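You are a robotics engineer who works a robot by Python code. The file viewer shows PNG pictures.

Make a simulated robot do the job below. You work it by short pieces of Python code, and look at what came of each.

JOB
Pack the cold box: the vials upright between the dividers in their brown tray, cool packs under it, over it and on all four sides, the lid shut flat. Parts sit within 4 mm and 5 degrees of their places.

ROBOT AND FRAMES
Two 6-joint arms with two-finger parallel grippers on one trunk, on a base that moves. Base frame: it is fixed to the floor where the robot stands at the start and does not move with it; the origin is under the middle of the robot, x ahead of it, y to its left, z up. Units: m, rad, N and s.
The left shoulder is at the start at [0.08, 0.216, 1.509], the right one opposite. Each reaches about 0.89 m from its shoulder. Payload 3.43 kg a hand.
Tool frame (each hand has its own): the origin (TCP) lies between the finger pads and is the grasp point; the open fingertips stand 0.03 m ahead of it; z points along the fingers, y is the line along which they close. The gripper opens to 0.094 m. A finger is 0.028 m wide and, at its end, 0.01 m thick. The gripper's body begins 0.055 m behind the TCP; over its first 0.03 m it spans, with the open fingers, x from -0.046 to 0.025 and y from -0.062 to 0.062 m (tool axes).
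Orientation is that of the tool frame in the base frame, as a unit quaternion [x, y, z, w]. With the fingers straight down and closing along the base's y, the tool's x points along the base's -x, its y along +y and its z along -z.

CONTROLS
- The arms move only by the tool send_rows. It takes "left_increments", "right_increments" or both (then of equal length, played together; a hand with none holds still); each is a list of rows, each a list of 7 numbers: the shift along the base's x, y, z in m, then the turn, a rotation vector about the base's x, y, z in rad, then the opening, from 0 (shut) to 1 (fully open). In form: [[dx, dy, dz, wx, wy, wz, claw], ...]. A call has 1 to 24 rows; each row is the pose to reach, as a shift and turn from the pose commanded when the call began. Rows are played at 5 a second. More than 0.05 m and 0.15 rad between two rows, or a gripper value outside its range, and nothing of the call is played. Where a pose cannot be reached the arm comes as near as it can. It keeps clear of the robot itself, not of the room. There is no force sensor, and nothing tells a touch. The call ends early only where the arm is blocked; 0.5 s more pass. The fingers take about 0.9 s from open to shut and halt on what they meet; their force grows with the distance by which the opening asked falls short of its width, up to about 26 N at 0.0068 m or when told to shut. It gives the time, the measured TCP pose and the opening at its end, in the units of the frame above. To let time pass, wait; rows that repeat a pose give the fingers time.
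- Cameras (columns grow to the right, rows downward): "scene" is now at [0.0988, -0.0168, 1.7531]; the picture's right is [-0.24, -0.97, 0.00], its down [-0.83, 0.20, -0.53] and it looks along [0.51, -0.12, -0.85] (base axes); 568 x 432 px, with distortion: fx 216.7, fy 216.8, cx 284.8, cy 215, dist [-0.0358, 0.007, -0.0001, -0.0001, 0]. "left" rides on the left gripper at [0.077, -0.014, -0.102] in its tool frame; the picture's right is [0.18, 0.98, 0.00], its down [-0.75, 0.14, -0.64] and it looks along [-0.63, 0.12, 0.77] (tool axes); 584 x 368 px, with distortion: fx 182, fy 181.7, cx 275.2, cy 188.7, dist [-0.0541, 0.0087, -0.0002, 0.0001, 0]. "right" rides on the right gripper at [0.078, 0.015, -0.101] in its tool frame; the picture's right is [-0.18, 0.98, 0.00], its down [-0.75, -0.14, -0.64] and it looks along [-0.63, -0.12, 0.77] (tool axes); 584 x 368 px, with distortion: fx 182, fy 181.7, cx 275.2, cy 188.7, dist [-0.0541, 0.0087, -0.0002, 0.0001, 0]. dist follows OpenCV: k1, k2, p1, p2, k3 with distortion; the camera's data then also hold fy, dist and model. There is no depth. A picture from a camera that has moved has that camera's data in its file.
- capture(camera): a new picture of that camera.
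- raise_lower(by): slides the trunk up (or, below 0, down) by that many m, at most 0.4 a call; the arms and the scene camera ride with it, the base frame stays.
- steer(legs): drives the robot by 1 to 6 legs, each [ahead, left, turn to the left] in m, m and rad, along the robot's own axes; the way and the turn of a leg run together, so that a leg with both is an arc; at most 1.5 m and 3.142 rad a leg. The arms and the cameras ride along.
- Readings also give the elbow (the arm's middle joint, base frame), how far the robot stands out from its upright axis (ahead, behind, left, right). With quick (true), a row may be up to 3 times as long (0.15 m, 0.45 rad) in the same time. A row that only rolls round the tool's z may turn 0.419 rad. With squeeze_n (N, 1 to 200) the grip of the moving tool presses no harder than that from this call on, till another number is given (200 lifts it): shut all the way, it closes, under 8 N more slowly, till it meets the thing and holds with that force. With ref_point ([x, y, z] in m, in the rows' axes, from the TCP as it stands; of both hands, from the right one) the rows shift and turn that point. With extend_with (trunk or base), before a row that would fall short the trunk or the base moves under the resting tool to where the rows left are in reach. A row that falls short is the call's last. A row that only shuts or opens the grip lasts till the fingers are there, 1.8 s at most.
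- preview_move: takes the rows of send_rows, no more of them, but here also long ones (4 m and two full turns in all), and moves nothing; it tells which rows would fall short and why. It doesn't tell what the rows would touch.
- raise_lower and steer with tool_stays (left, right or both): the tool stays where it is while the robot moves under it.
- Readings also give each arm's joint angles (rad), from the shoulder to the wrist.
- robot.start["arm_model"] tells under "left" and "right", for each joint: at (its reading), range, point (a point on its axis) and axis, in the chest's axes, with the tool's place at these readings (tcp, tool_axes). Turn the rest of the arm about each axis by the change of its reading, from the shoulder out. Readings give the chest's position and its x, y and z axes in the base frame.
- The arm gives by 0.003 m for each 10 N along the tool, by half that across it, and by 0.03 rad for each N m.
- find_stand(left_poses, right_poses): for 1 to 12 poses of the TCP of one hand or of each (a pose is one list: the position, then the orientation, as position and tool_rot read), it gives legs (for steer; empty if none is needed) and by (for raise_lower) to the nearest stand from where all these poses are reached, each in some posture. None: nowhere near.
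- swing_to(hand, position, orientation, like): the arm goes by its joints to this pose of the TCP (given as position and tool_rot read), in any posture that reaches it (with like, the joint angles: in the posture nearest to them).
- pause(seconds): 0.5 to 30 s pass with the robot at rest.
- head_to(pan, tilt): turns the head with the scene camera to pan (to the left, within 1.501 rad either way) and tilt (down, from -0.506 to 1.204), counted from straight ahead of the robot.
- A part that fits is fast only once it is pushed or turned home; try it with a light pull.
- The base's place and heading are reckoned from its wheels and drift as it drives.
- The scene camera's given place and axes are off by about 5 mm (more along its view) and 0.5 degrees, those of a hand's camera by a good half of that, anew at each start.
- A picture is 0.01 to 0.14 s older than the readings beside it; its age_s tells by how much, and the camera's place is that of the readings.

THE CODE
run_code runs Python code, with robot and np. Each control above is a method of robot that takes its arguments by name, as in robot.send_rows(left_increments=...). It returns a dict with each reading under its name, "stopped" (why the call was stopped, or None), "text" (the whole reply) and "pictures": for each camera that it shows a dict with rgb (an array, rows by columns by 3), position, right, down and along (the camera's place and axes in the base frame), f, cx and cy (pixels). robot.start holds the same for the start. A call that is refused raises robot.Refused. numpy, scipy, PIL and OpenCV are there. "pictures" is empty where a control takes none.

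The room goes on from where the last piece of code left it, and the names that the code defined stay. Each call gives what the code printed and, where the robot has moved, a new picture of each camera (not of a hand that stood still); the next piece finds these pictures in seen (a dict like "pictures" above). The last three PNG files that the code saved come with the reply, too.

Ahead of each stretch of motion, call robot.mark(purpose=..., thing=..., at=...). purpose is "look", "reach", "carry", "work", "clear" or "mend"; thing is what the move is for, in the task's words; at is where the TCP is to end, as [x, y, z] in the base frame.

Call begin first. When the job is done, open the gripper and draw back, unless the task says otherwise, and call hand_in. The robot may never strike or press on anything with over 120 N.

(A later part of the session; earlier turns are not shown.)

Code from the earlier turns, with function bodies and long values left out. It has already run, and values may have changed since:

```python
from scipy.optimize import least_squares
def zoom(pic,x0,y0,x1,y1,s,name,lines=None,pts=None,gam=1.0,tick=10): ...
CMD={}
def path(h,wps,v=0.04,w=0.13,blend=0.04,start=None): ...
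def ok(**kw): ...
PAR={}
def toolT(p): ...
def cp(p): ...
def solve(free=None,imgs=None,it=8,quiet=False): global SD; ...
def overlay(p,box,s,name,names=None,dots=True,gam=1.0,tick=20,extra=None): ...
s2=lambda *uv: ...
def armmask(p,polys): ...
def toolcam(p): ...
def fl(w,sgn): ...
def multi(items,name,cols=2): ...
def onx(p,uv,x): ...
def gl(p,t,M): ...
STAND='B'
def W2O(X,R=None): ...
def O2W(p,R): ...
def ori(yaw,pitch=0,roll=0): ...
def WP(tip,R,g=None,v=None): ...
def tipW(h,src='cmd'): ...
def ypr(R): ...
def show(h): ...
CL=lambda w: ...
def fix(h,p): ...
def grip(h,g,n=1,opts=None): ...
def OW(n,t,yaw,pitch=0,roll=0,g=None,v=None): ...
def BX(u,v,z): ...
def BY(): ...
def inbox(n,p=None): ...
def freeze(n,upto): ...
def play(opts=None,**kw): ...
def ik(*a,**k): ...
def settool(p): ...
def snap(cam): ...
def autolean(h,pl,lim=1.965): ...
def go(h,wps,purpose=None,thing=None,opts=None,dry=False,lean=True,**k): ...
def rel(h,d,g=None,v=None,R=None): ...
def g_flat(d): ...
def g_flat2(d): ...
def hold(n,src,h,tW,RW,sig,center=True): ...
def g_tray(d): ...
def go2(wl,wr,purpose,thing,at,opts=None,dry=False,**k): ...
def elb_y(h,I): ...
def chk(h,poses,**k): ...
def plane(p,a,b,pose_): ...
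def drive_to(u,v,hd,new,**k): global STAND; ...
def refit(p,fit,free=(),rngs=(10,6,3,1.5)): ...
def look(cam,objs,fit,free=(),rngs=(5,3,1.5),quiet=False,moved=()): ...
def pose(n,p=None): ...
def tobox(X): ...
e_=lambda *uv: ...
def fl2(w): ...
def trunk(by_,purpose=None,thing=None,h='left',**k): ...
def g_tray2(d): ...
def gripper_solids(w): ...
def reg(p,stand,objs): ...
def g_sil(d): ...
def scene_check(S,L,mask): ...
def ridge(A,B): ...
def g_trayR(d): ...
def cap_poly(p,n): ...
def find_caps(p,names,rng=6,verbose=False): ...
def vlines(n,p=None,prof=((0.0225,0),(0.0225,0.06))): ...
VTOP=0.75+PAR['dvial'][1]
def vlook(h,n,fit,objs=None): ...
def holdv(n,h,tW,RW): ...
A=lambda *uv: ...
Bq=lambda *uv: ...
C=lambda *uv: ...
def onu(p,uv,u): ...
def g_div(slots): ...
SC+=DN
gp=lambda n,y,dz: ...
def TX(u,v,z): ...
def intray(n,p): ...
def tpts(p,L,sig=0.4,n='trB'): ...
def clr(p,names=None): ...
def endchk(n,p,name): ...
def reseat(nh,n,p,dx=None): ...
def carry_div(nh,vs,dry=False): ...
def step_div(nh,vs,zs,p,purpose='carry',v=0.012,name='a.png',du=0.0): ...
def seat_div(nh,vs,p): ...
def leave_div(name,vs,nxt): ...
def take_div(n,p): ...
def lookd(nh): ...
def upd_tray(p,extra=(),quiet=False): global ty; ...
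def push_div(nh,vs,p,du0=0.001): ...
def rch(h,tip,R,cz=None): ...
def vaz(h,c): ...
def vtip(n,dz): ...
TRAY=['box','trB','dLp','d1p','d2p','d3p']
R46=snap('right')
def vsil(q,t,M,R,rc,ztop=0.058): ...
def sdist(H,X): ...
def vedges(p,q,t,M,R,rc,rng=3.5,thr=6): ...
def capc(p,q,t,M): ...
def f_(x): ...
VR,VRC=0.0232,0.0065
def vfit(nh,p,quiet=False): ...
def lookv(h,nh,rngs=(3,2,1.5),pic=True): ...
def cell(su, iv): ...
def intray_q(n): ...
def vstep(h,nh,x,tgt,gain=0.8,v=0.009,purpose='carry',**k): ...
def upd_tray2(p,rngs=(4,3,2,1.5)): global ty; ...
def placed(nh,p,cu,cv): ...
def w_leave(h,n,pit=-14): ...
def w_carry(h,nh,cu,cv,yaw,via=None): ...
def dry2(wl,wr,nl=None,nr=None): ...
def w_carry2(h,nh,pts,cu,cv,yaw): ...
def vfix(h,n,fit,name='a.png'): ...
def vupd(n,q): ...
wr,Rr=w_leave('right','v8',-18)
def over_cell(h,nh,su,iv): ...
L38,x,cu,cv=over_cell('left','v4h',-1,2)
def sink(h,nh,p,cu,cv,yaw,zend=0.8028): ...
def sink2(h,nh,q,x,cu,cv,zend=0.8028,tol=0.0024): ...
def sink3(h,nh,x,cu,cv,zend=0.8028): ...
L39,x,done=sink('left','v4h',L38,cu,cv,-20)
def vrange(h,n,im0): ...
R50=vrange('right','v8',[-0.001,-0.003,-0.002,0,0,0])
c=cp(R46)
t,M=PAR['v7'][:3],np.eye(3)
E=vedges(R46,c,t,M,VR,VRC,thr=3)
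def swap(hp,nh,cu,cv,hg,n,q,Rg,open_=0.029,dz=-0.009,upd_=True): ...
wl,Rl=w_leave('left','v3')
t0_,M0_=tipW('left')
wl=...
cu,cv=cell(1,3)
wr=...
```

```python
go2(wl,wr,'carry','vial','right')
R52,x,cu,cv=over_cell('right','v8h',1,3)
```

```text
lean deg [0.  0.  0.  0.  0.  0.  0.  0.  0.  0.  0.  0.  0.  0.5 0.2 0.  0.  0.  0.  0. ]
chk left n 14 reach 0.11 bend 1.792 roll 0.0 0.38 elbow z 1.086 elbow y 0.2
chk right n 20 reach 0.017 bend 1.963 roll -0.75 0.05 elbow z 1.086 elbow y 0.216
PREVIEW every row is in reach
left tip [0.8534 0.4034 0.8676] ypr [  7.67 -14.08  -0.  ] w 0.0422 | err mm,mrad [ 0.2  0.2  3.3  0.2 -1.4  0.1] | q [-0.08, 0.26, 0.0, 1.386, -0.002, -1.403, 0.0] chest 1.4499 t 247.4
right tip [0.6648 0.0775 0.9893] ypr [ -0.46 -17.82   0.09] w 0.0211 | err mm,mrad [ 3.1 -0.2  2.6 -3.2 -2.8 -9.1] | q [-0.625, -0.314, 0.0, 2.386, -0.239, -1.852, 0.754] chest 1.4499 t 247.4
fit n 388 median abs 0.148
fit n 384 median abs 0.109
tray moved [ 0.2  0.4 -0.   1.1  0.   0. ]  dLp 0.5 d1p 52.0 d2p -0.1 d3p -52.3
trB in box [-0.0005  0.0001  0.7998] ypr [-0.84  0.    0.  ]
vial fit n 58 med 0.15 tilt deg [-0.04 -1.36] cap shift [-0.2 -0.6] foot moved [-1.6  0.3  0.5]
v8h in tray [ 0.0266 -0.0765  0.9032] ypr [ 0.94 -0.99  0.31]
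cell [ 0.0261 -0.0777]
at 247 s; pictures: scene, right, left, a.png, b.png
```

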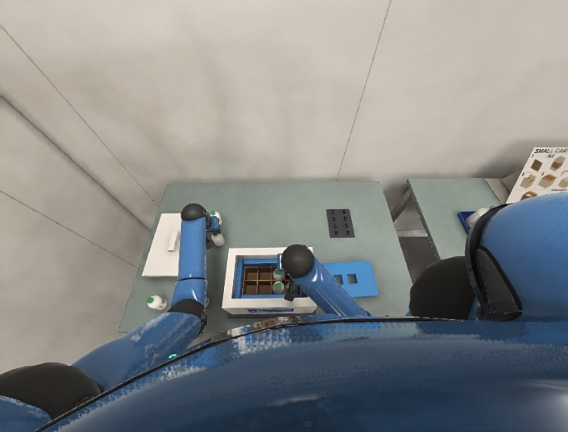

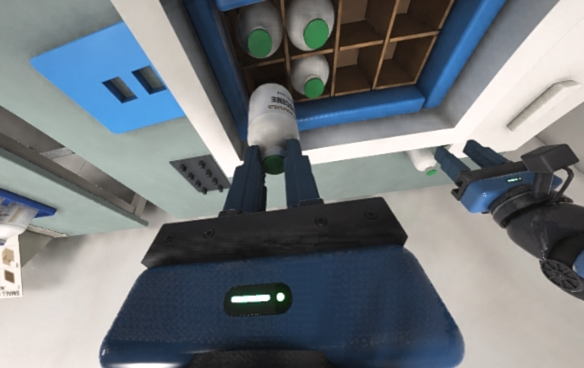

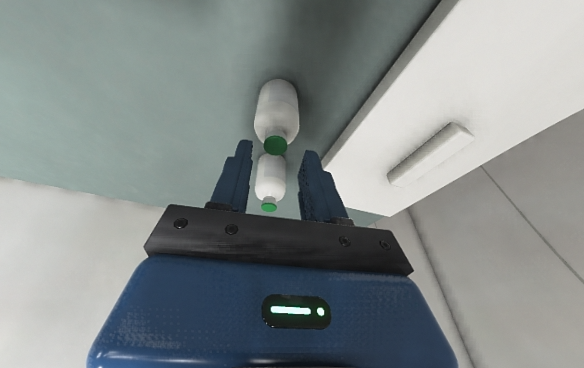

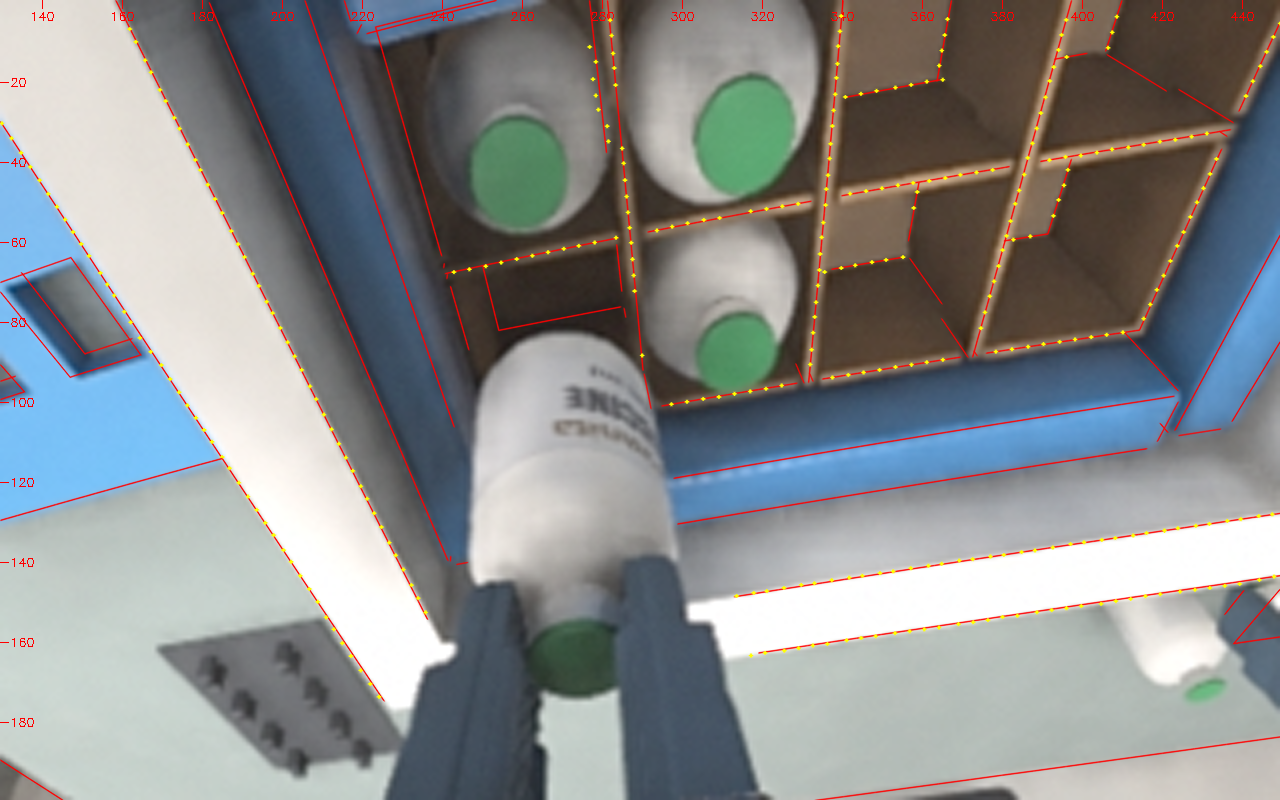

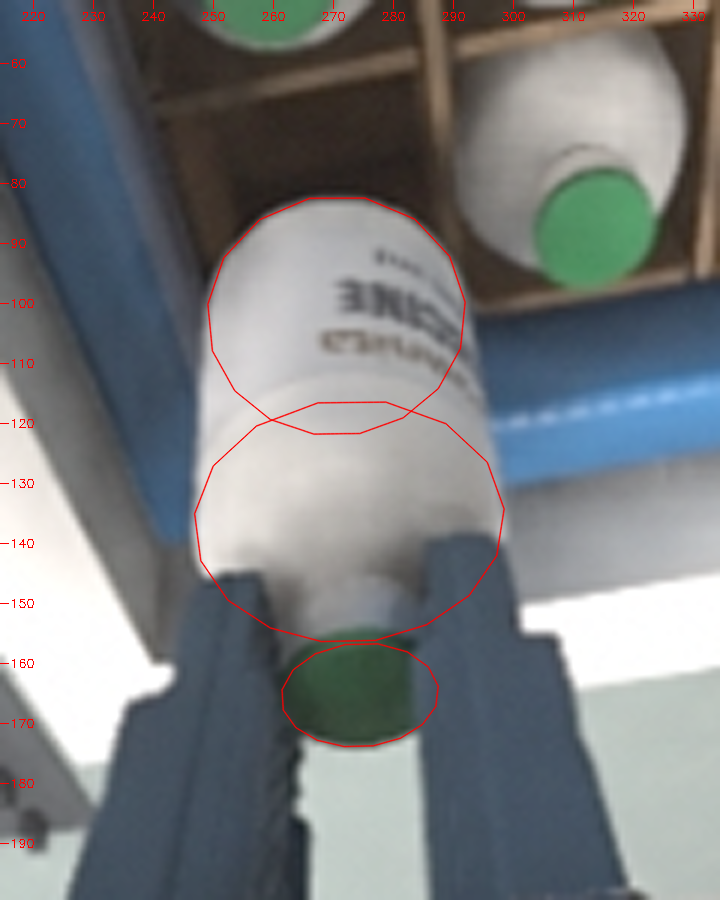

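```python
R53,x,done=sink('right','v8h',R52,cu,cv,0)
L40=vfix('left','v3',['lid'],name='c.png')
```

```text
fix right [-0.8  1.3  0.2] [-0.28  0.03  0.01]
chk right n 4 reach 0.339 bend 1.827 roll -0.77 -0.76 elbow z 1.095 elbow y 0.263
PREVIEW every row is in reach
right tip [0.6642 0.0772 0.9652] ypr [  0.03 -16.87   0.1 ] w 0.0211 | err mm,mrad [ 2.5 -1.   4.5  2.3 -4.1  1.2] | q [-0.607, -0.332, 0.0, 2.318, -0.22, -1.777, 0.754] chest 1.4499 t 248.6
fit n 439 median abs 0.096
vial fit n 59 med 0.12 tilt deg [ 0.06 -1.45] cap shift [-0.2 -0.4] foot moved [-0.1  0.   0. ]
v8h in tray [ 0.0267 -0.0765  0.8782] ypr [ 1.26 -0.24  0.13]
chk right n 5 reach 0.32 bend 1.761 roll -0.78 -0.77 elbow z 1.096 elbow y 0.266
PREVIEW every row is in reach
right tip [0.6654 0.0764 0.9384] ypr [  0.05 -16.89  -0.02] w 0.0211 | err mm,mrad [ 4.2 -0.8  2.9  0.3 -4.4  0.9] | q [-0.609, -0.354, 0.0, 2.248, -0.216, -1.688, 0.775] chest 1.4499 t 250.0
fit n 481 median abs 0.121
v8h in tray [ 0.026  -0.0767  0.8519] ypr [ 1.17 -0.36  0.1 ]
cap px [273.2955 163.8337]
chk right n 5 reach 0.28 bend 1.66 roll -0.82 -0.79 elbow z 1.098 elbow y 0.27
PREVIEW every row is in reach
right tip [0.6649 0.0747 0.8886] ypr [  0.03 -16.98   0.12] w 0.0211 | err mm,mrad [ 3.6 -1.9  2.2  2.6 -6.   1.3] | q [-0.607, -0.377, 0.0, 2.11, -0.215, -1.529, 0.808] chest 1.4499 t 251.4
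fit n 393 median abs 0.151
v8h in tray [ 0.0254 -0.0783  0.8025] ypr [ 1.21 -0.45  0.06]
cap px [273.1966 164.7668]
caps {'v2': np.float64(0.95), 'v3': np.float64(0.99)} cap in tool [ 0.0017 -0.001   0.0514] im [ 0.0005 -0.0051 -0.0015  0.0001  0.0033 -0.002 ]
at 251 s; pictures: scene, right, a.png, c.png, b.png
```

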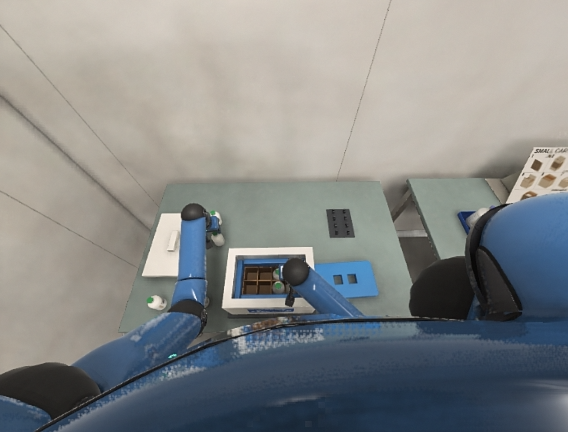

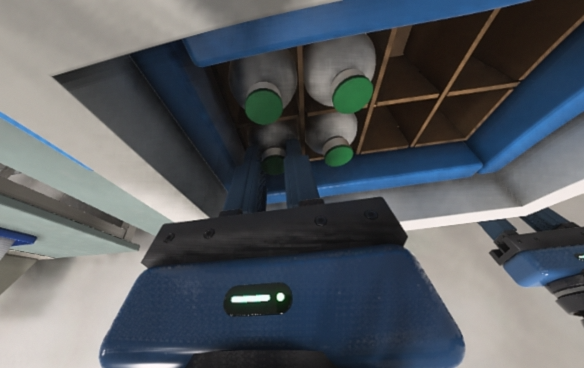

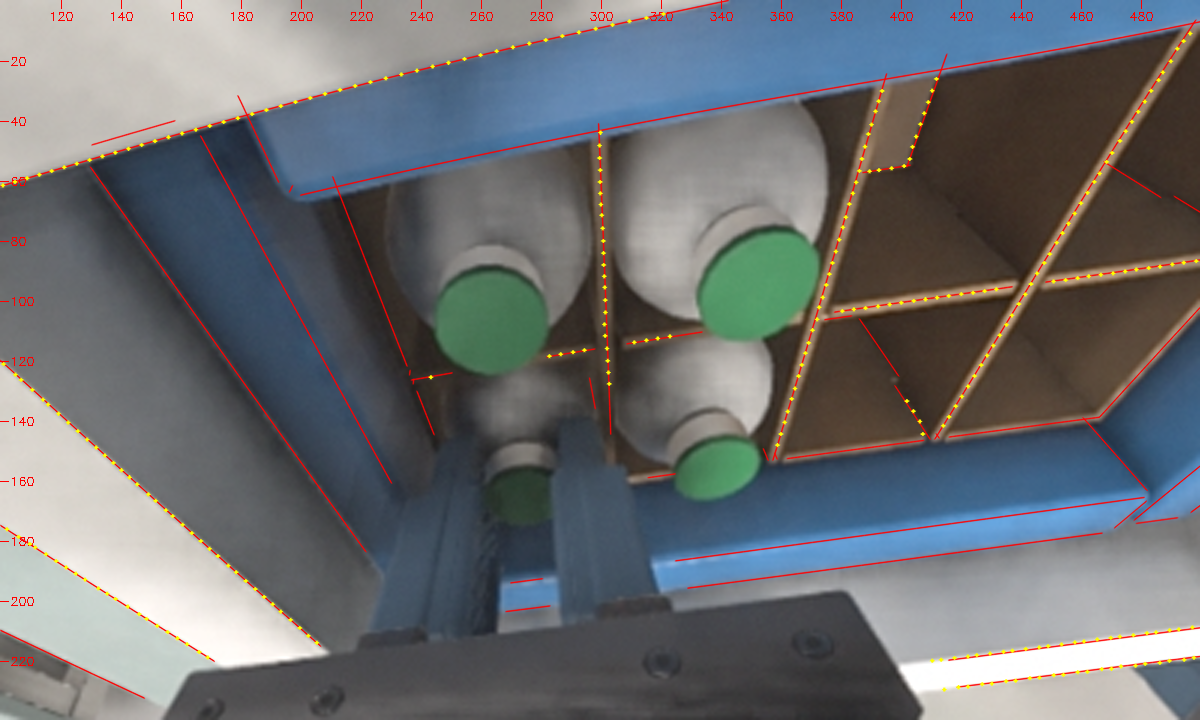

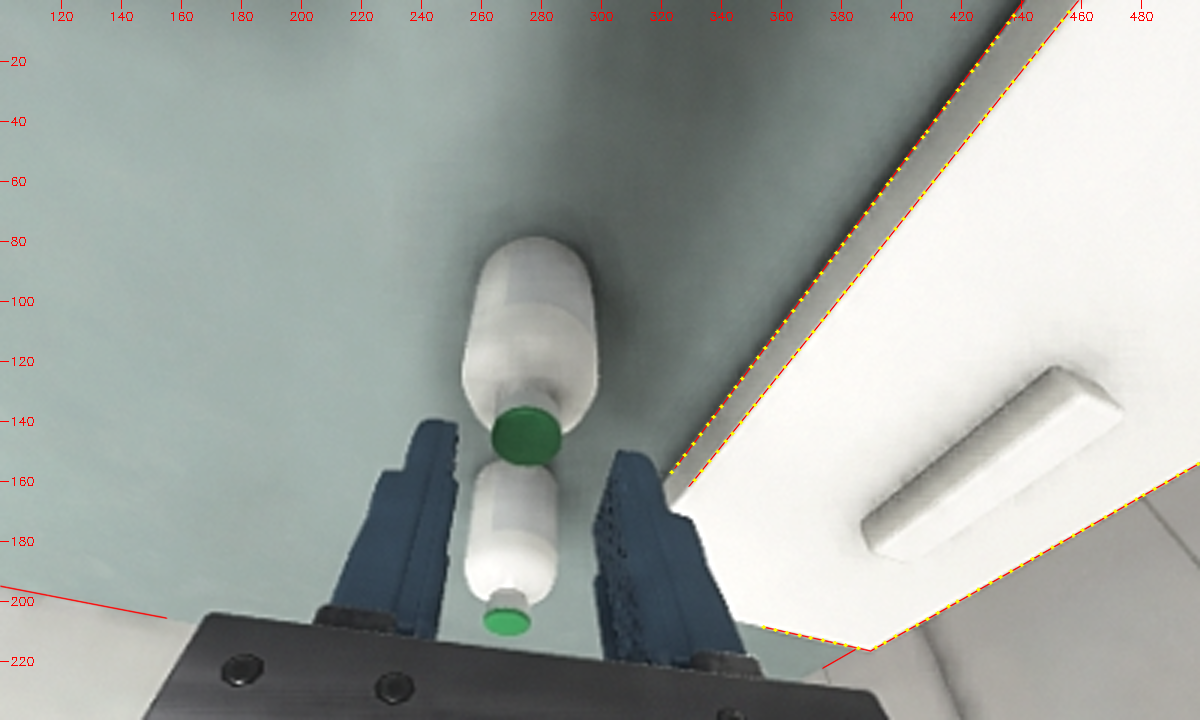

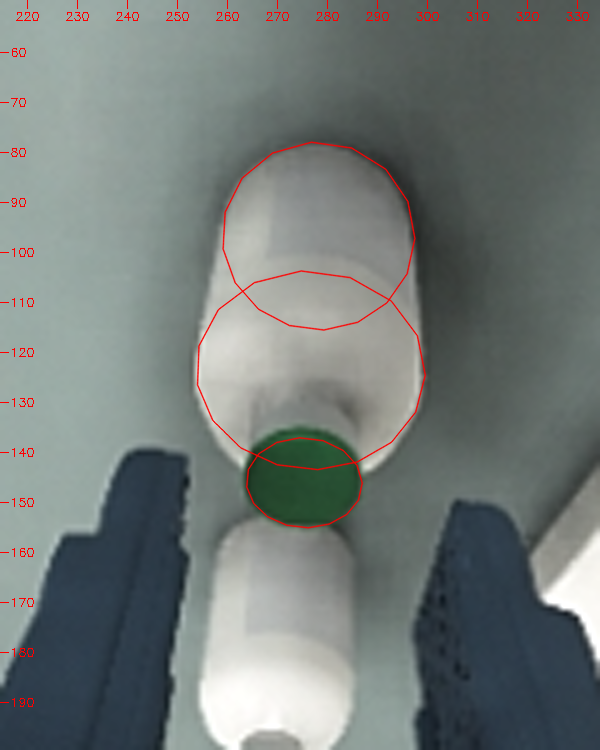

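```python
L41=swap('right','v8h',cu,cv,'left','v3',L40,Rl)
fix('right',R53)
t0_,M0_=tipW('right'); Rf=ori(np.degrees(PAR['f1'][3])); fc=PAR['f1'][:3].copy()
for cz in (1.45,1.508):
    print(cz,[rch('right',np.r_[fc[:2],z_],Rf,cz)+' q3 %.2f'%ik('right',*WP(np.r_[fc[:2],z_],Rf)[:2],cz=cz)['q3'] for z_ in (0.759,0.80,0.90,0.96)])
    print(cz,'lid',[rch('left',np.r_[PAR['lid'][:2],0.79],ori(0,pt),cz) for pt in (0,-8,-14)])
wr=[WP(t0_+[0,0,0.025],M0_,None,0.02),WP(t0_+[0.0,0,0.075],M0_),WP((0.675,-0.02,0.965),ori(1,-10),CL(0.044)),WP(fc+[0.003,0.04,0.14],ori(2,-2)),WP(fc+[0,0,0.075],Rf),WP(fc+[0,0,0.03],Rf,None,0.025)]
cu,cv=cell(1,0)
wl=w_carry2('left','v3h',[(0.845,0.395,0.85,6),(0.77,0.335,0.957,0),(0.695,0.26,0.955,-8),(0.67,0.24,0.932,-4)],cu,cv,0)
dry2(wl,wr,'v3h',None)
```

```text
v3 moved [ 0.1 -0.2  0. ]
fix left [-3.6  0.4 -0.9] [ 0.1  -0.01  0.18]
PREVIEW every row is in reach
left tip [0.8589 0.4003 0.8376] ypr [  7.67 -14.08  -0.  ] w 0.0422 | err mm,mrad [ 5.5 -2.7  4.3  0.2 -1.4  0.1] | q [-0.087, 0.279, 0.0, 1.265, -0.005, -1.302, 0.009] chest 1.4499 t 253.2
right tip [0.6648 0.0746 0.8883] ypr [ -0.07 -16.88   0.  ] w 0.029 | err mm,mrad [ 3.6 -2.   1.9  0.6 -4.3 -1. ] | q [-0.607, -0.377, 0.0, 2.108, -0.215, -1.529, 0.808] chest 1.4499 t 253.2
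left tip [0.859  0.4005 0.8374] ypr [  7.68 -13.95  -0.01] w 0.0213 | err mm,mrad [ 5.6 -2.5  4.1 -0.3  0.8  0.3] | q [-0.087, 0.281, 0.0, 1.262, -0.005, -1.302, 0.009] chest 1.4499 t 254.4
v3 [0.0202 0.     0.1108]
vial fit n 56 med 0.13 tilt deg [-0.99 -0.67] cap shift [0.1 0.4] foot moved [-0.9  1.9  0.2]
fix right [-0.9  0.8 -0.2] [ 0.07 -0.37  0.16]
1.45 ['r0.176 b1.37 az-0.52 ey0.176 roll0.34 q3 1.69', 'r0.212 b1.49 az-0.52 ey0.171 roll0.34 q3 1.84', 'r0.298 b1.80 az-0.52 ey0.169 roll0.34 q3 2.16', 'r0.345 b2.01 az-0.52 ey0.176 roll0.34 q3 2.33']
1.45 lid ['r-0.017 b1.03 az0.28 ey0.296 roll-0.50', 'r0.004 b1.00 az0.31 ey0.295 roll-0.57', 'r0.017 b1.02 az0.34 ey0.289 roll-0.62']
1.508 ['r0.123 b1.18 az-0.52 ey0.188 roll0.34 q3 1.44', 'r0.161 b1.31 az-0.52 ey0.179 roll0.34 q3 1.62', 'r0.249 b1.62 az-0.52 ey0.168 roll0.34 q3 1.99', 'r0.299 b1.81 az-0.52 ey0.169 roll0.34 q3 2.17']
1.508 lid ['r-0.054 b0.97 az0.28 ey0.292 roll-0.50', 'r-0.034 b0.83 az0.31 ey0.298 roll-0.59', 'r-0.022 b0.72 az0.34 ey0.302 roll-0.68']
lean deg [0.  0.  0.  0.  0.  0.  1.7 3.7 4.1 4.1 2.3 0.3 0.  0. ]
[0.854 0.405 0.762] [  8. -14.  -0.] | [0.66  0.077 0.898] [  0. -17.   0.] |  0.38
[0.852 0.402 0.791] [  7. -14.  -0.] | [0.66  0.077 0.923] [  0. -17.   0.] |  0.38
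[0.847 0.398 0.828] [  6. -14.  -1.] | [0.662 0.071 0.954] [  0. -17.   0.] |  0.38
[0.836 0.388 0.862] [  5. -13.  -1.] | [0.666 0.042 0.963] [  0. -14.   0.] |  0.39
[0.817 0.372 0.89 ] [  4. -13.  -1.] | [0.671 0.005 0.964] [  1. -12.   0.] |  0.4
[0.797 0.357 0.919] [  2. -13.  -1.] | [ 0.673 -0.031  0.957] [ 1. -9. -0.] |  0.41
[0.78  0.34  0.946] [  1. -15.  -1.] | [ 0.669 -0.064  0.94 ] [ 1. -6. -0.] |  0.43
[0.76  0.317 0.957] [ -2. -17.  -1.] | [ 0.664 -0.096  0.92 ] [ 2. -3. -0.] |  0.44
[0.734 0.29  0.957] [ -5. -17.  -1.] | [ 0.661 -0.122  0.895] [ 2. -1. -0.] |  0.44
[0.708 0.264 0.954] [ -8. -17.  -1.] | [ 0.659 -0.142  0.863] [ 2. -0. -0.] |  0.44
[0.686 0.248 0.943] [ -6. -16.  -1.] | [ 0.659 -0.152  0.835] [2. 0. 0.] |  0.45
[0.671 0.24  0.928] [ -3. -14.  -1.] | [ 0.659 -0.152  0.811] [2. 0. 0.] |  0.44
[0.666 0.235 0.91 ] [ -1. -13.  -1.] | [ 0.659 -0.152  0.801] [2. 0. 0.] |  0.43
[0.665 0.233 0.903] [ -0. -13.  -1.] | [ 0.659 -0.152  0.801] [2. 0. 0.] |  0.43
lean deg [0.  0.  0.  0.  0.  0.  1.7 3.7 4.1 4.1 2.3 0.3 0.  0. ]
chk left n 14 reach 0.098 bend 1.965 roll -0.02 0.34 elbow z 1.086 elbow y 0.199
chk right n 13 reach 0.214 bend 1.81 roll -0.82 0.34 elbow z 1.097 elbow y 0.168
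PREVIEW right hand would fall short: row 10, 11, 12, 13, 14 (row 10: the arm would meet the robot's body; short by 0.023 m and 0.017 rad; the last pose is in reach with the trunk moved by 0.05 m; with extend_with the robot looks for a place from which the rows are in reach)
Traceback (most recent call last):
  File "code133", line 10, in <module>
    dry2(wl,wr,'v3h',None)
    ~~~~^^^^^^^^^^^^^^^^^^
  File "code120", line 28, in dry2
    go2(wl,wr,'carry','vial','left',dry=True)
    ~~~^^^^^^^^^^^^^^^^^^^^^^^^^^^^^^^^^^^^^^
  File "code34", line 4, in go2
    if not ok(left=a,right=b): raise RuntimeError('not in reach')
                               ^^^^^^^^^^^^^^^^^^^^^^^^^^^^^^^^^^
RuntimeError: not in reach
at 254 s; pictures: scene, right, left, b.png
```

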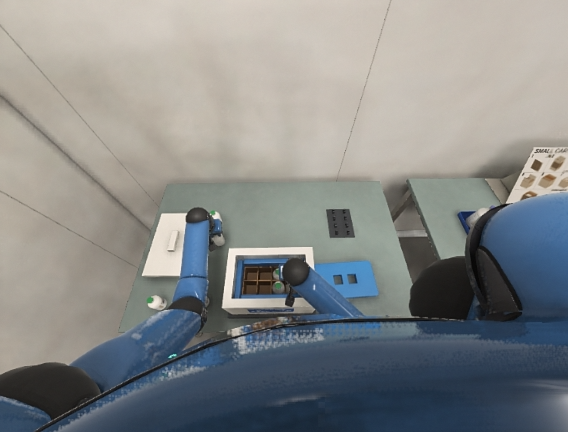

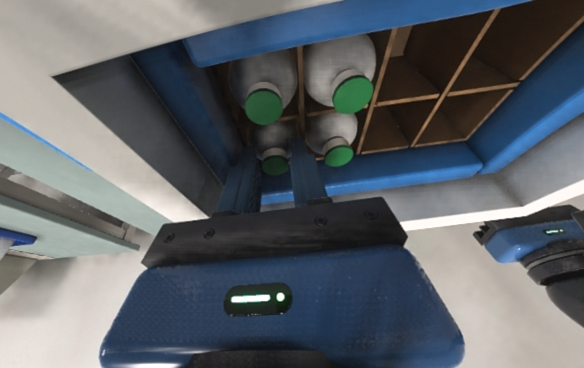

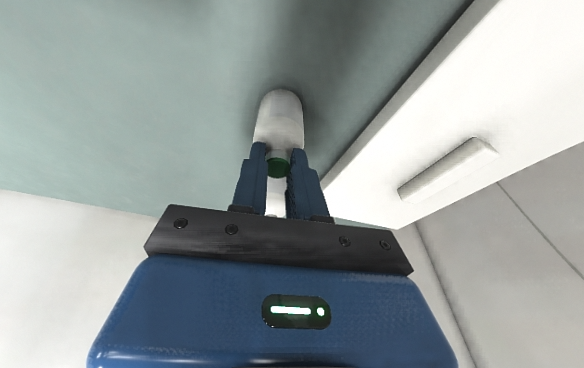

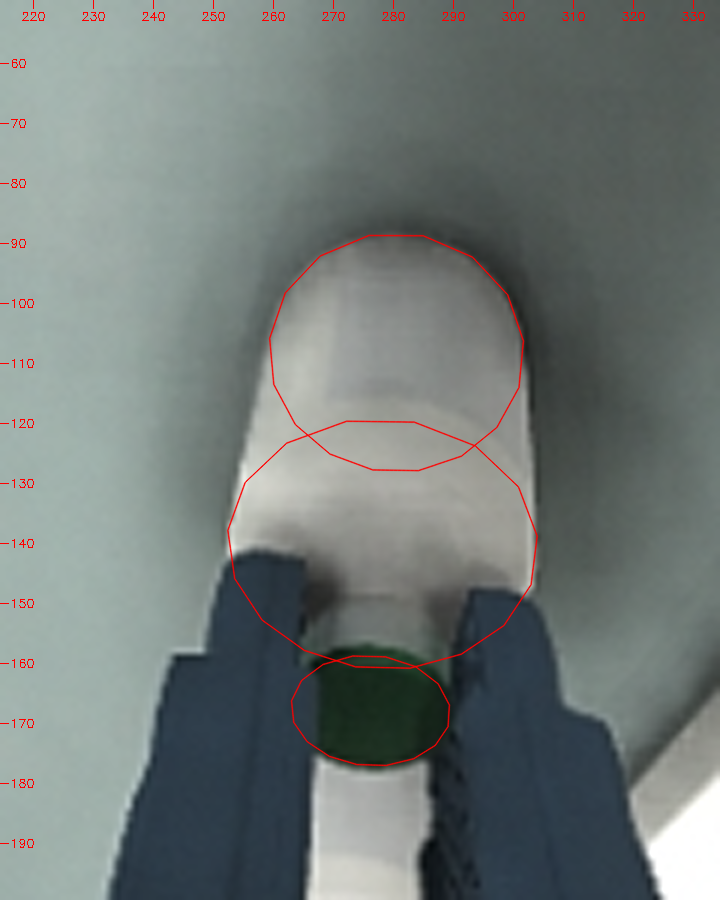

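```python
for cz in (1.45,1.508):
  for z_ in (0.759,0.785,0.81,0.86,0.91,0.96):
    print(cz,z_,[round(elb_y('right',[ik('right',*WP((u_,-0.1525,z_),Rf)[:2],cz=cz)]),3) for u_ in (0.659,0.67,0.68,0.69,0.70,0.72,0.74)])
wr=[WP(t0_+[0,0,0.025],M0_,None,0.02),WP(t0_+[0.005,0,0.075],M0_),WP((0.70,-0.02,0.965),ori(1,-10),CL(0.044)),WP((0.715,-0.11,0.91),ori(2,-2)),WP((0.71,-0.1525,0.845),Rf),WP((0.70,-0.1525,0.805),Rf,None,0.025)]
dry2(wl,wr,'v3h',None)
```

```text
1.45 0.759 [np.float64(0.176), np.float64(0.182), np.float64(0.186), np.float64(0.192), np.float64(0.196), np.float64(0.205), np.float64(0.214)]
1.45 0.785 [np.float64(0.173), np.float64(0.179), np.float64(0.184), np.float64(0.188), np.float64(0.194), np.float64(0.203), np.float64(0.211)]
1.45 0.81 [np.float64(0.17), np.float64(0.176), np.float64(0.181), np.float64(0.187), np.float64(0.192), np.float64(0.2), np.float64(0.21)]
1.45 0.86 [np.float64(0.168), np.float64(0.174), np.float64(0.18), np.float64(0.185), np.float64(0.19), np.float64(0.2), np.float64(0.208)]
1.45 0.91 [np.float64(0.17), np.float64(0.176), np.float64(0.182), np.float64(0.188), np.float64(0.192), np.float64(0.202), np.float64(0.21)]
1.45 0.96 [np.float64(0.176), np.float64(0.183), np.float64(0.188), np.float64(0.193), np.float64(0.199), np.float64(0.208), np.float64(0.216)]
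1.508 0.759 [np.float64(0.188), np.float64(0.193), np.float64(0.198), np.float64(0.203), np.float64(0.207), np.float64(0.215), np.float64(0.225)]
1.508 0.785 [np.float64(0.182), np.float64(0.187), np.float64(0.193), np.float64(0.197), np.float64(0.202), np.float64(0.21), np.float64(0.219)]
1.508 0.81 [np.float64(0.178), np.float64(0.183), np.float64(0.188), np.float64(0.193), np.float64(0.198), np.float64(0.206), np.float64(0.215)]
1.508 0.86 [np.float64(0.171), np.float64(0.177), np.float64(0.182), np.float64(0.188), np.float64(0.192), np.float64(0.201), np.float64(0.21)]
1.508 0.91 [np.float64(0.168), np.float64(0.174), np.float64(0.18), np.float64(0.185), np.float64(0.19), np.float64(0.2), np.float64(0.208)]
1.508 0.96 [np.float64(0.169), np.float64(0.175), np.float64(0.181), np.float64(0.187), np.float64(0.192), np.float64(0.201), np.float64(0.21)]
lean deg [0.  0.  0.  0.  0.  0.  1.7 3.7 4.1 4.1 2.3 0.3 0.  0. ]
[0.854 0.405 0.762] [  8. -14.  -0.] | [0.66  0.077 0.898] [  0. -17.   0.] |  0.38
[0.852 0.402 0.791] [  7. -14.  -0.] | [0.662 0.077 0.923] [  0. -17.   0.] |  0.38
[0.847 0.398 0.828] [  6. -14.  -1.] | [0.667 0.072 0.954] [  0. -17.   0.] |  0.37
[0.836 0.388 0.862] [  5. -13.  -1.] | [0.677 0.044 0.963] [  0. -15.   0.] |  0.38
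[0.817 0.372 0.89 ] [  4. -13.  -1.] | [0.69  0.008 0.964] [  1. -12.   0.] |  0.39
[0.797 0.357 0.919] [  2. -13.  -1.] | [ 0.7   -0.026  0.959] [ 1. -9. -0.] |  0.4
[0.78  0.34  0.946] [  1. -15.  -1.] | [ 0.706 -0.058  0.941] [ 1. -7. -0.] |  0.41
[0.76  0.317 0.957] [ -2. -17.  -1.] | [ 0.712 -0.09   0.922] [ 2. -4. -0.] |  0.43
[0.734 0.29  0.957] [ -5. -17.  -1.] | [ 0.714 -0.118  0.897] [ 2. -2. -0.] |  0.43
[0.708 0.264 0.954] [ -8. -17.  -1.] | [ 0.712 -0.139  0.866] [ 2. -1. -0.] |  0.44
[0.686 0.248 0.943] [ -6. -16.  -1.] | [ 0.708 -0.151  0.838] [2. 0. 0.] |  0.44
[0.671 0.24  0.928] [ -3. -14.  -1.] | [ 0.702 -0.153  0.814] [2. 0. 0.] |  0.44
[0.666 0.235 0.91 ] [ -1. -13.  -1.] | [ 0.7   -0.152  0.805] [2. 0. 0.] |  0.43
[0.665 0.233 0.903] [ -0. -13.  -1.] | [ 0.7   -0.152  0.805] [2. 0. 0.] |  0.43
lean deg [0.  0.  0.  0.  0.  0.  1.7 3.7 4.1 4.1 2.3 0.3 0.  0. ]
chk left n 14 reach 0.098 bend 1.965 roll -0.02 0.34 elbow z 1.086 elbow y 0.199
chk right n 13 reach 0.197 bend 1.833 roll -0.82 0.29 elbow z 1.089 elbow y 0.192
PREVIEW every row is in reach
at 254 s; pictures: scene
```

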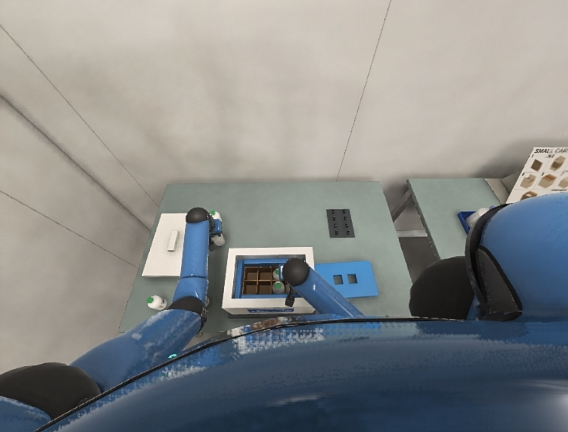

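```python
go2(wl,wr,'carry','vial','left')
L42,x,cu,cv=over_cell('left','v3h',1,0)
```

```text
lean deg [0.  0.  0.  0.  0.  0.  1.7 3.7 4.1 4.1 2.3 0.3 0.  0. ]
chk left n 14 reach 0.098 bend 1.965 roll -0.02 0.34 elbow z 1.086 elbow y 0.199
chk right n 13 reach 0.197 bend 1.833 roll -0.82 0.29 elbow z 1.089 elbow y 0.192
PREVIEW every row is in reach
left tip [0.6716 0.231  0.9899] ypr [ -0.24 -13.54  -0.98] w 0.0208 | err mm,mrad [ 6.4 -1.3  3.6  0.1 -3.6 -4.1] | q [-0.579, -0.127, 0.0, 2.248, -0.07, -1.894, 0.33] chest 1.4499 t 257.7
right tip [ 0.7007 -0.1543  0.8082] ypr [ 1.86 -0.02 -0.11] w 0.0441 | err mm,mrad [ 0.7 -1.8  3.2 -2.  -0.3 -4.3] | q [0.473, -0.246, 0.0, 1.791, -0.002, -1.543, -0.293] chest 1.4499 t 257.7
fit n 464 median abs 0.216
fit n 467 median abs 0.088
tray moved [-0.1 -0.6 -0.1 -0.6  0.   0. ]  dLp 0.0 d1p 51.9 d2p -0.1 d3p -52.4
trB in box [-0.0006 -0.0006  0.7997] ypr [-0.87  0.    0.  ]
vial fit n 55 med 0.08 tilt deg [-0.58 -1.2 ] cap shift [-0.1  0.6] foot moved [-1.  -0.4  0.2]
v3h in tray [0.0292 0.078  0.9056] ypr [ 0.83 -0.74 -0.35]
cell [0.0259 0.0776]
at 258 s; pictures: scene, right, left, a.png, b.png
```

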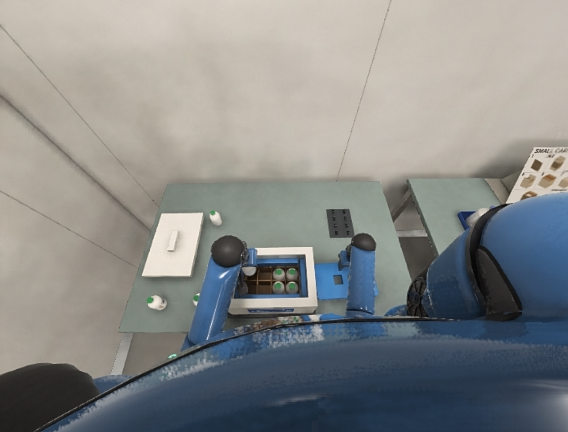

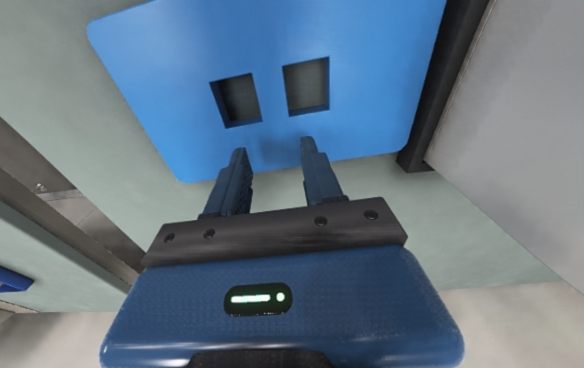

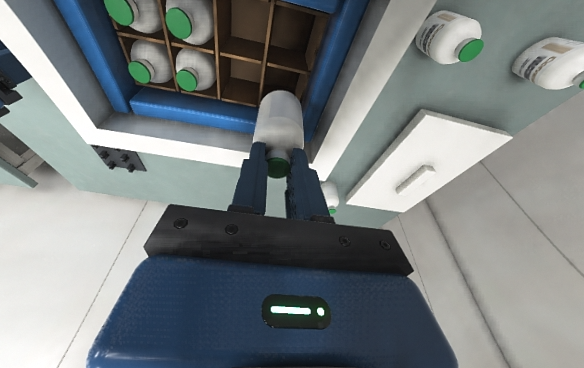

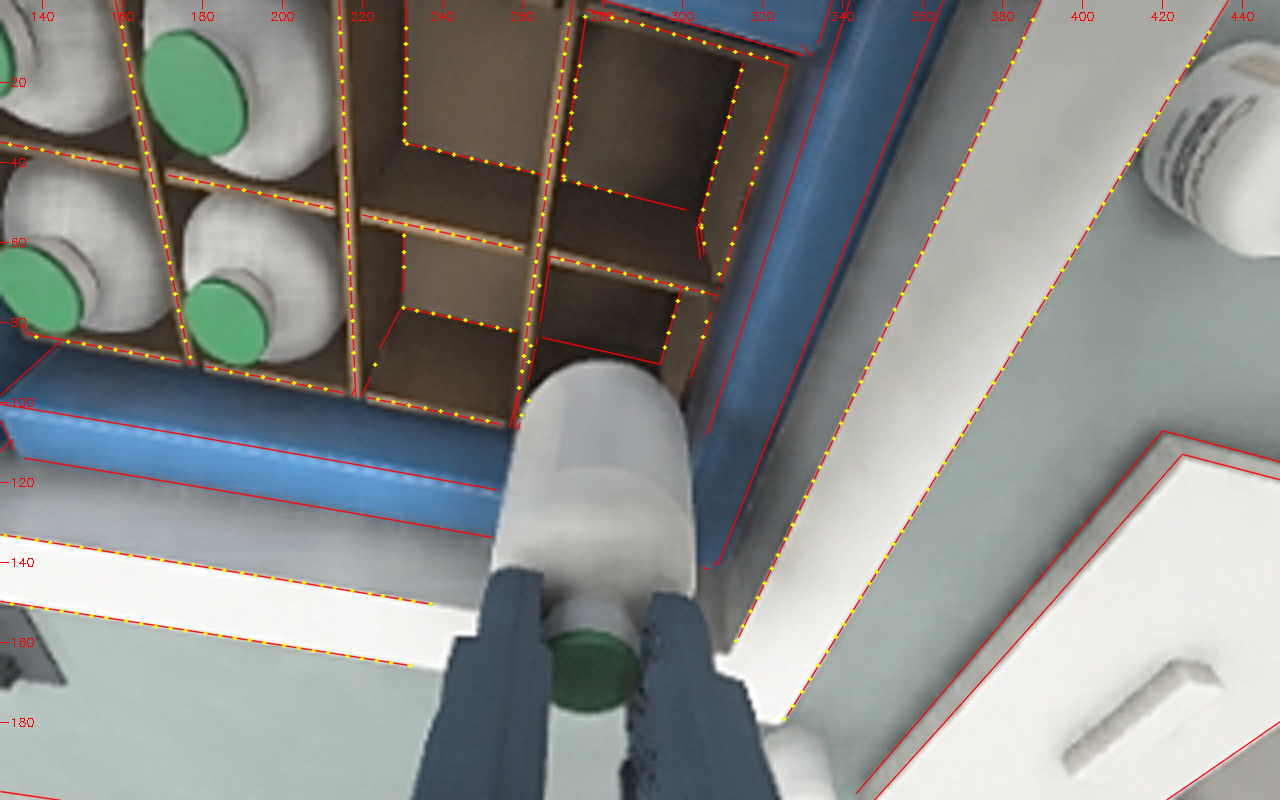

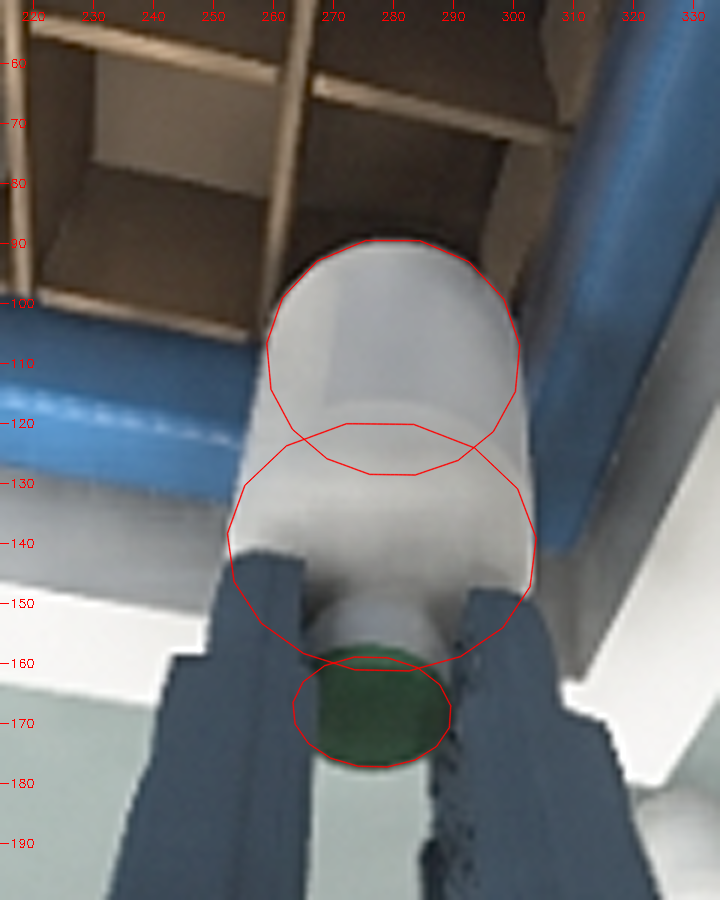

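```python
L43,x,done=sink('left','v3h',L42,cu,cv,0)
```

```text
fix left [1.7 0.  2.5] [-0.25 -0.21  0.04]
chk left n 4 reach 0.302 bend 1.866 roll 0.33 0.35 elbow z 1.086 elbow y 0.224
PREVIEW every row is in reach
left tip [0.669  0.2283 0.9613] ypr [  0.23 -12.34  -0.87] w 0.0208 | err mm,mrad [ 4.4 -3.3  1.  -4.9  8.   3. ] | q [-0.585, -0.152, 0.0, 2.176, -0.066, -1.815, 0.351] chest 1.4499 t 258.9
fit n 490 median abs 0.138
vial fit n 55 med 0.1 tilt deg [-0.77 -1.07] cap shift [-0.3  0.4] foot moved [ 0.   0.  -0.1]
v3h in tray [0.0253 0.0762 0.8764] ypr [ 1.45  0.33 -0.12]
chk left n 5 reach 0.286 bend 1.795 roll 0.35 0.35 elbow z 1.086 elbow y 0.229
PREVIEW every row is in reach
left tip [0.6685 0.229  0.9388] ypr [  0.23 -12.34  -0.87] w 0.0208 | err mm,mrad [ 3.4 -3.6  1.9 -4.9  8.   3. ] | q [-0.585, -0.169, 0.0, 2.115, -0.065, -1.737, 0.358] chest 1.4499 t 260.2
fit n 514 median abs 0.161
v3h in tray [0.0265 0.0756 0.8523] ypr [ 1.29  0.5  -0.26]
cap px [277.6939 167.5846]
chk left n 5 reach 0.249 bend 1.7 roll 0.35 0.36 elbow z 1.087 elbow y 0.233
PREVIEW every row is in reach
left tip [0.6682 0.2323 0.8889] ypr [  0.23 -12.34  -0.87] w 0.0208 | err mm,mrad [ 3.5 -1.4  1.5 -4.9  8.   3. ] | q [-0.576, -0.201, 0.0, 1.986, -0.061, -1.576, 0.358] chest 1.4499 t 261.8
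fit n 378 median abs 0.259
v3h in tray [0.0243 0.079  0.8031] ypr [ 1.59  0.13 -0.11]
cap px [277.5342 167.7134]
at 262 s; pictures: scene, left, b.png, a.png
```

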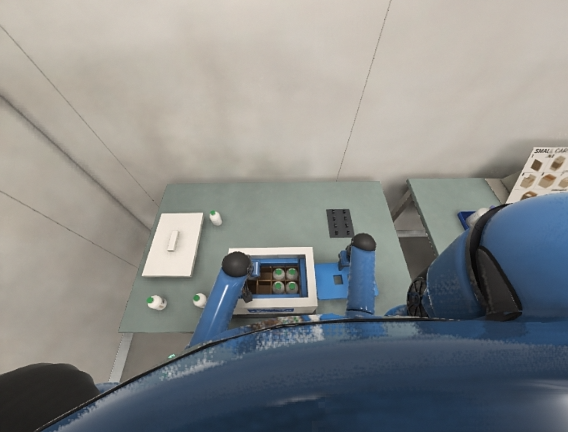

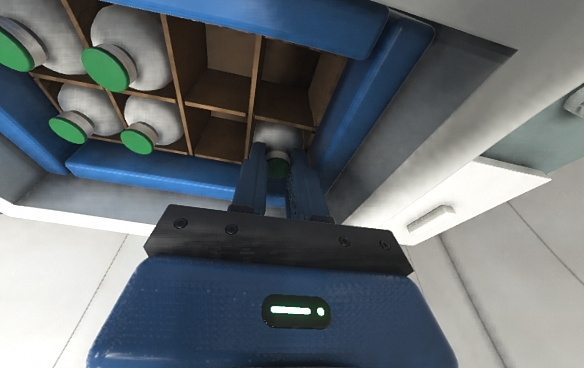

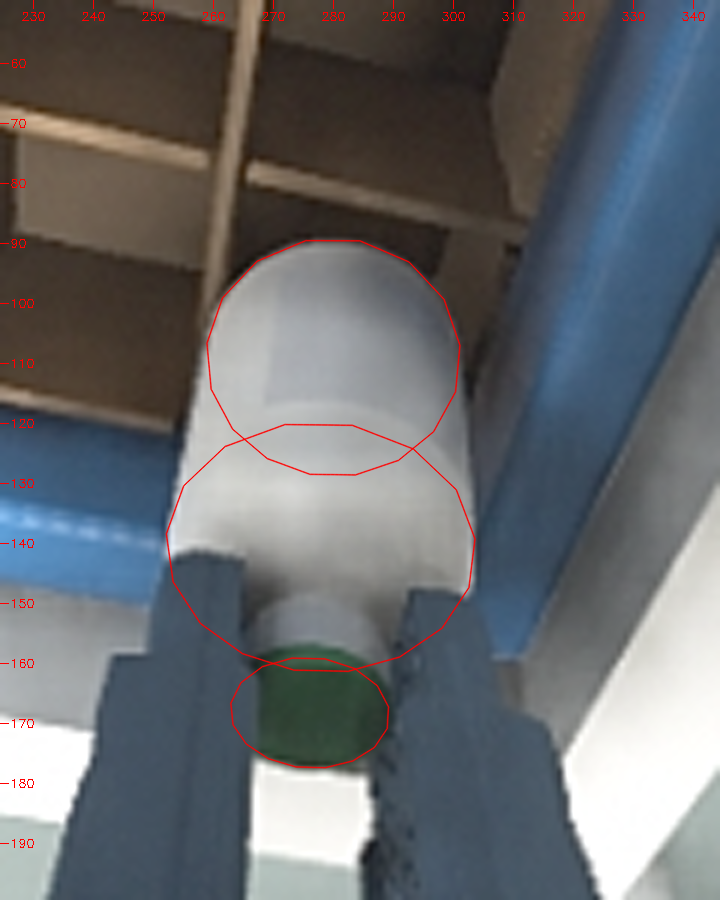

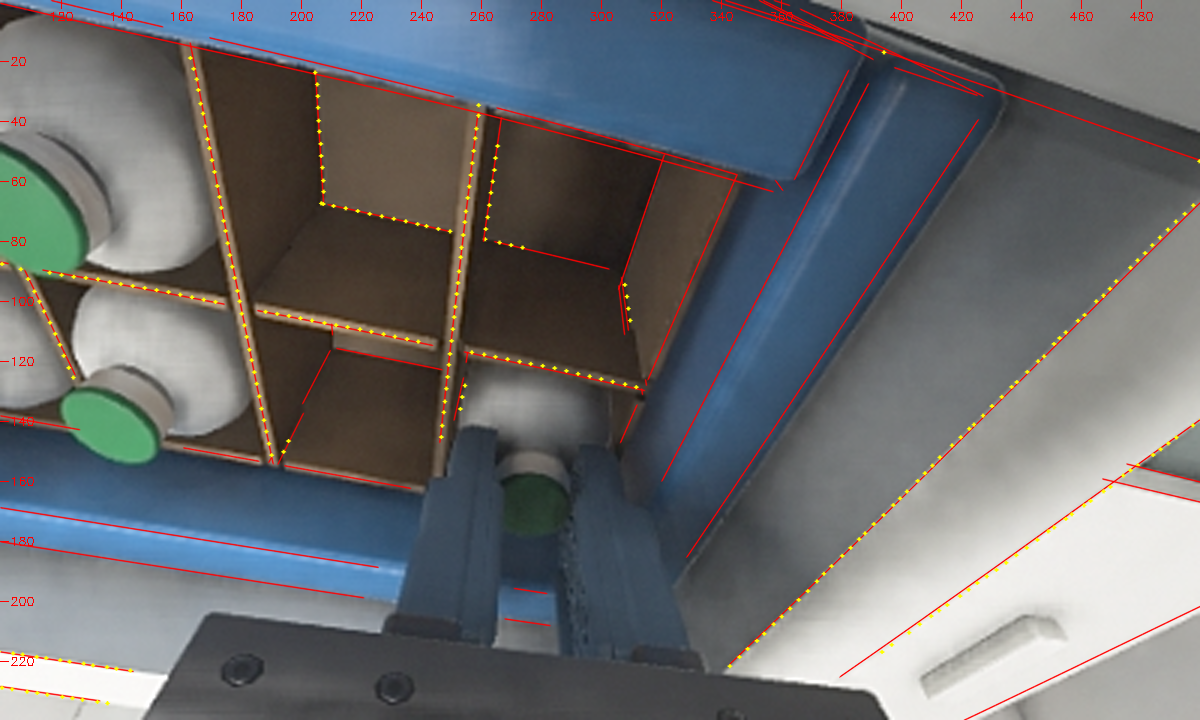

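```python
def release(h,nh,cu,cv,p,w=0.028):
    robot.mark(purpose='clear',thing='vial',at=[float(x) for x in CMD[h][0]+[0,0,0.075]]); grip(h,CL(w)); placed(nh,None,cu,cv); fix(h,p); return tipW(h)
t0_,M0_=release('left','v3h',cu,cv,L43,0.027)
Rl=ori(vaz('left',PAR['v2']),-18)
go('left',[WP(t0_+[0,0,0.025],M0_,None,0.02),WP(t0_+[0.01,0.005,0.075],M0_),WP((0.76,0.295,0.965),ori(3,-15),CL(0.042)),WP((0.90,0.39,0.93),Rl),WP(np.r_[PAR['v2'][:2]-[0.010,0.006],VTOP+0.055],Rl),WP(vtip('v2',0.022),Rl,None,0.025)],'reach','vial')
L44=vfix('left','v2',['lid'])
def outline(n,q):
    c=cp(q); t,M=pose(n); E=vedges(q,c,t,M,VR,VRC,thr=3)
    r_=least_squares(lambda x:sdist(vsil(c,t+x,M,VR,VRC)[2],E[:,:2]),[0,0,0],x_scale=0.001,loss='soft_l1',f_scale=0.3); print('outline says shift mm',np.round(1000*r_.x,1),len(E)); return r_.x
outline('v2',L44)
```

```text
left tip [0.6686 0.2324 0.8888] ypr [  0.08 -12.4   -0.49] w 0.027 | err mm,mrad [ 3.9 -1.4  1.4  1.5  7.   1.8] | q [-0.581, -0.199, 0.0, 1.983, -0.07, -1.58, 0.363] chest 1.4499 t 262.5
fix left [-1.6 -0.4 -1. ] [ 0.46 -0.01 -0.3 ]
chk left n 14 reach 0.031 bend 1.791 roll 0.0 0.36 elbow z 1.086 elbow y 0.194
PREVIEW every row is in reach
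left tip [0.9669 0.4251 0.8656] ypr [  8.33 -17.55  -0.02] w 0.0421 | err mm,mrad [ 5.3 -3.   1.3 -1.5  7.8 -5.1] | q [-0.068, 0.616, 0.0, 0.801, 0.002, -1.108, 0.0] chest 1.4499 t 265.7
caps {'v2': np.float64(0.98)} cap in tool [0.0056 0.0026 0.0487] im [ 0.0015 -0.0051 -0.0012  0.0011  0.0025 -0.0014]
outline says shift mm [ 0.2  0.2 -0. ] 53
at 266 s; pictures: scene, left, a.png, b.png
```

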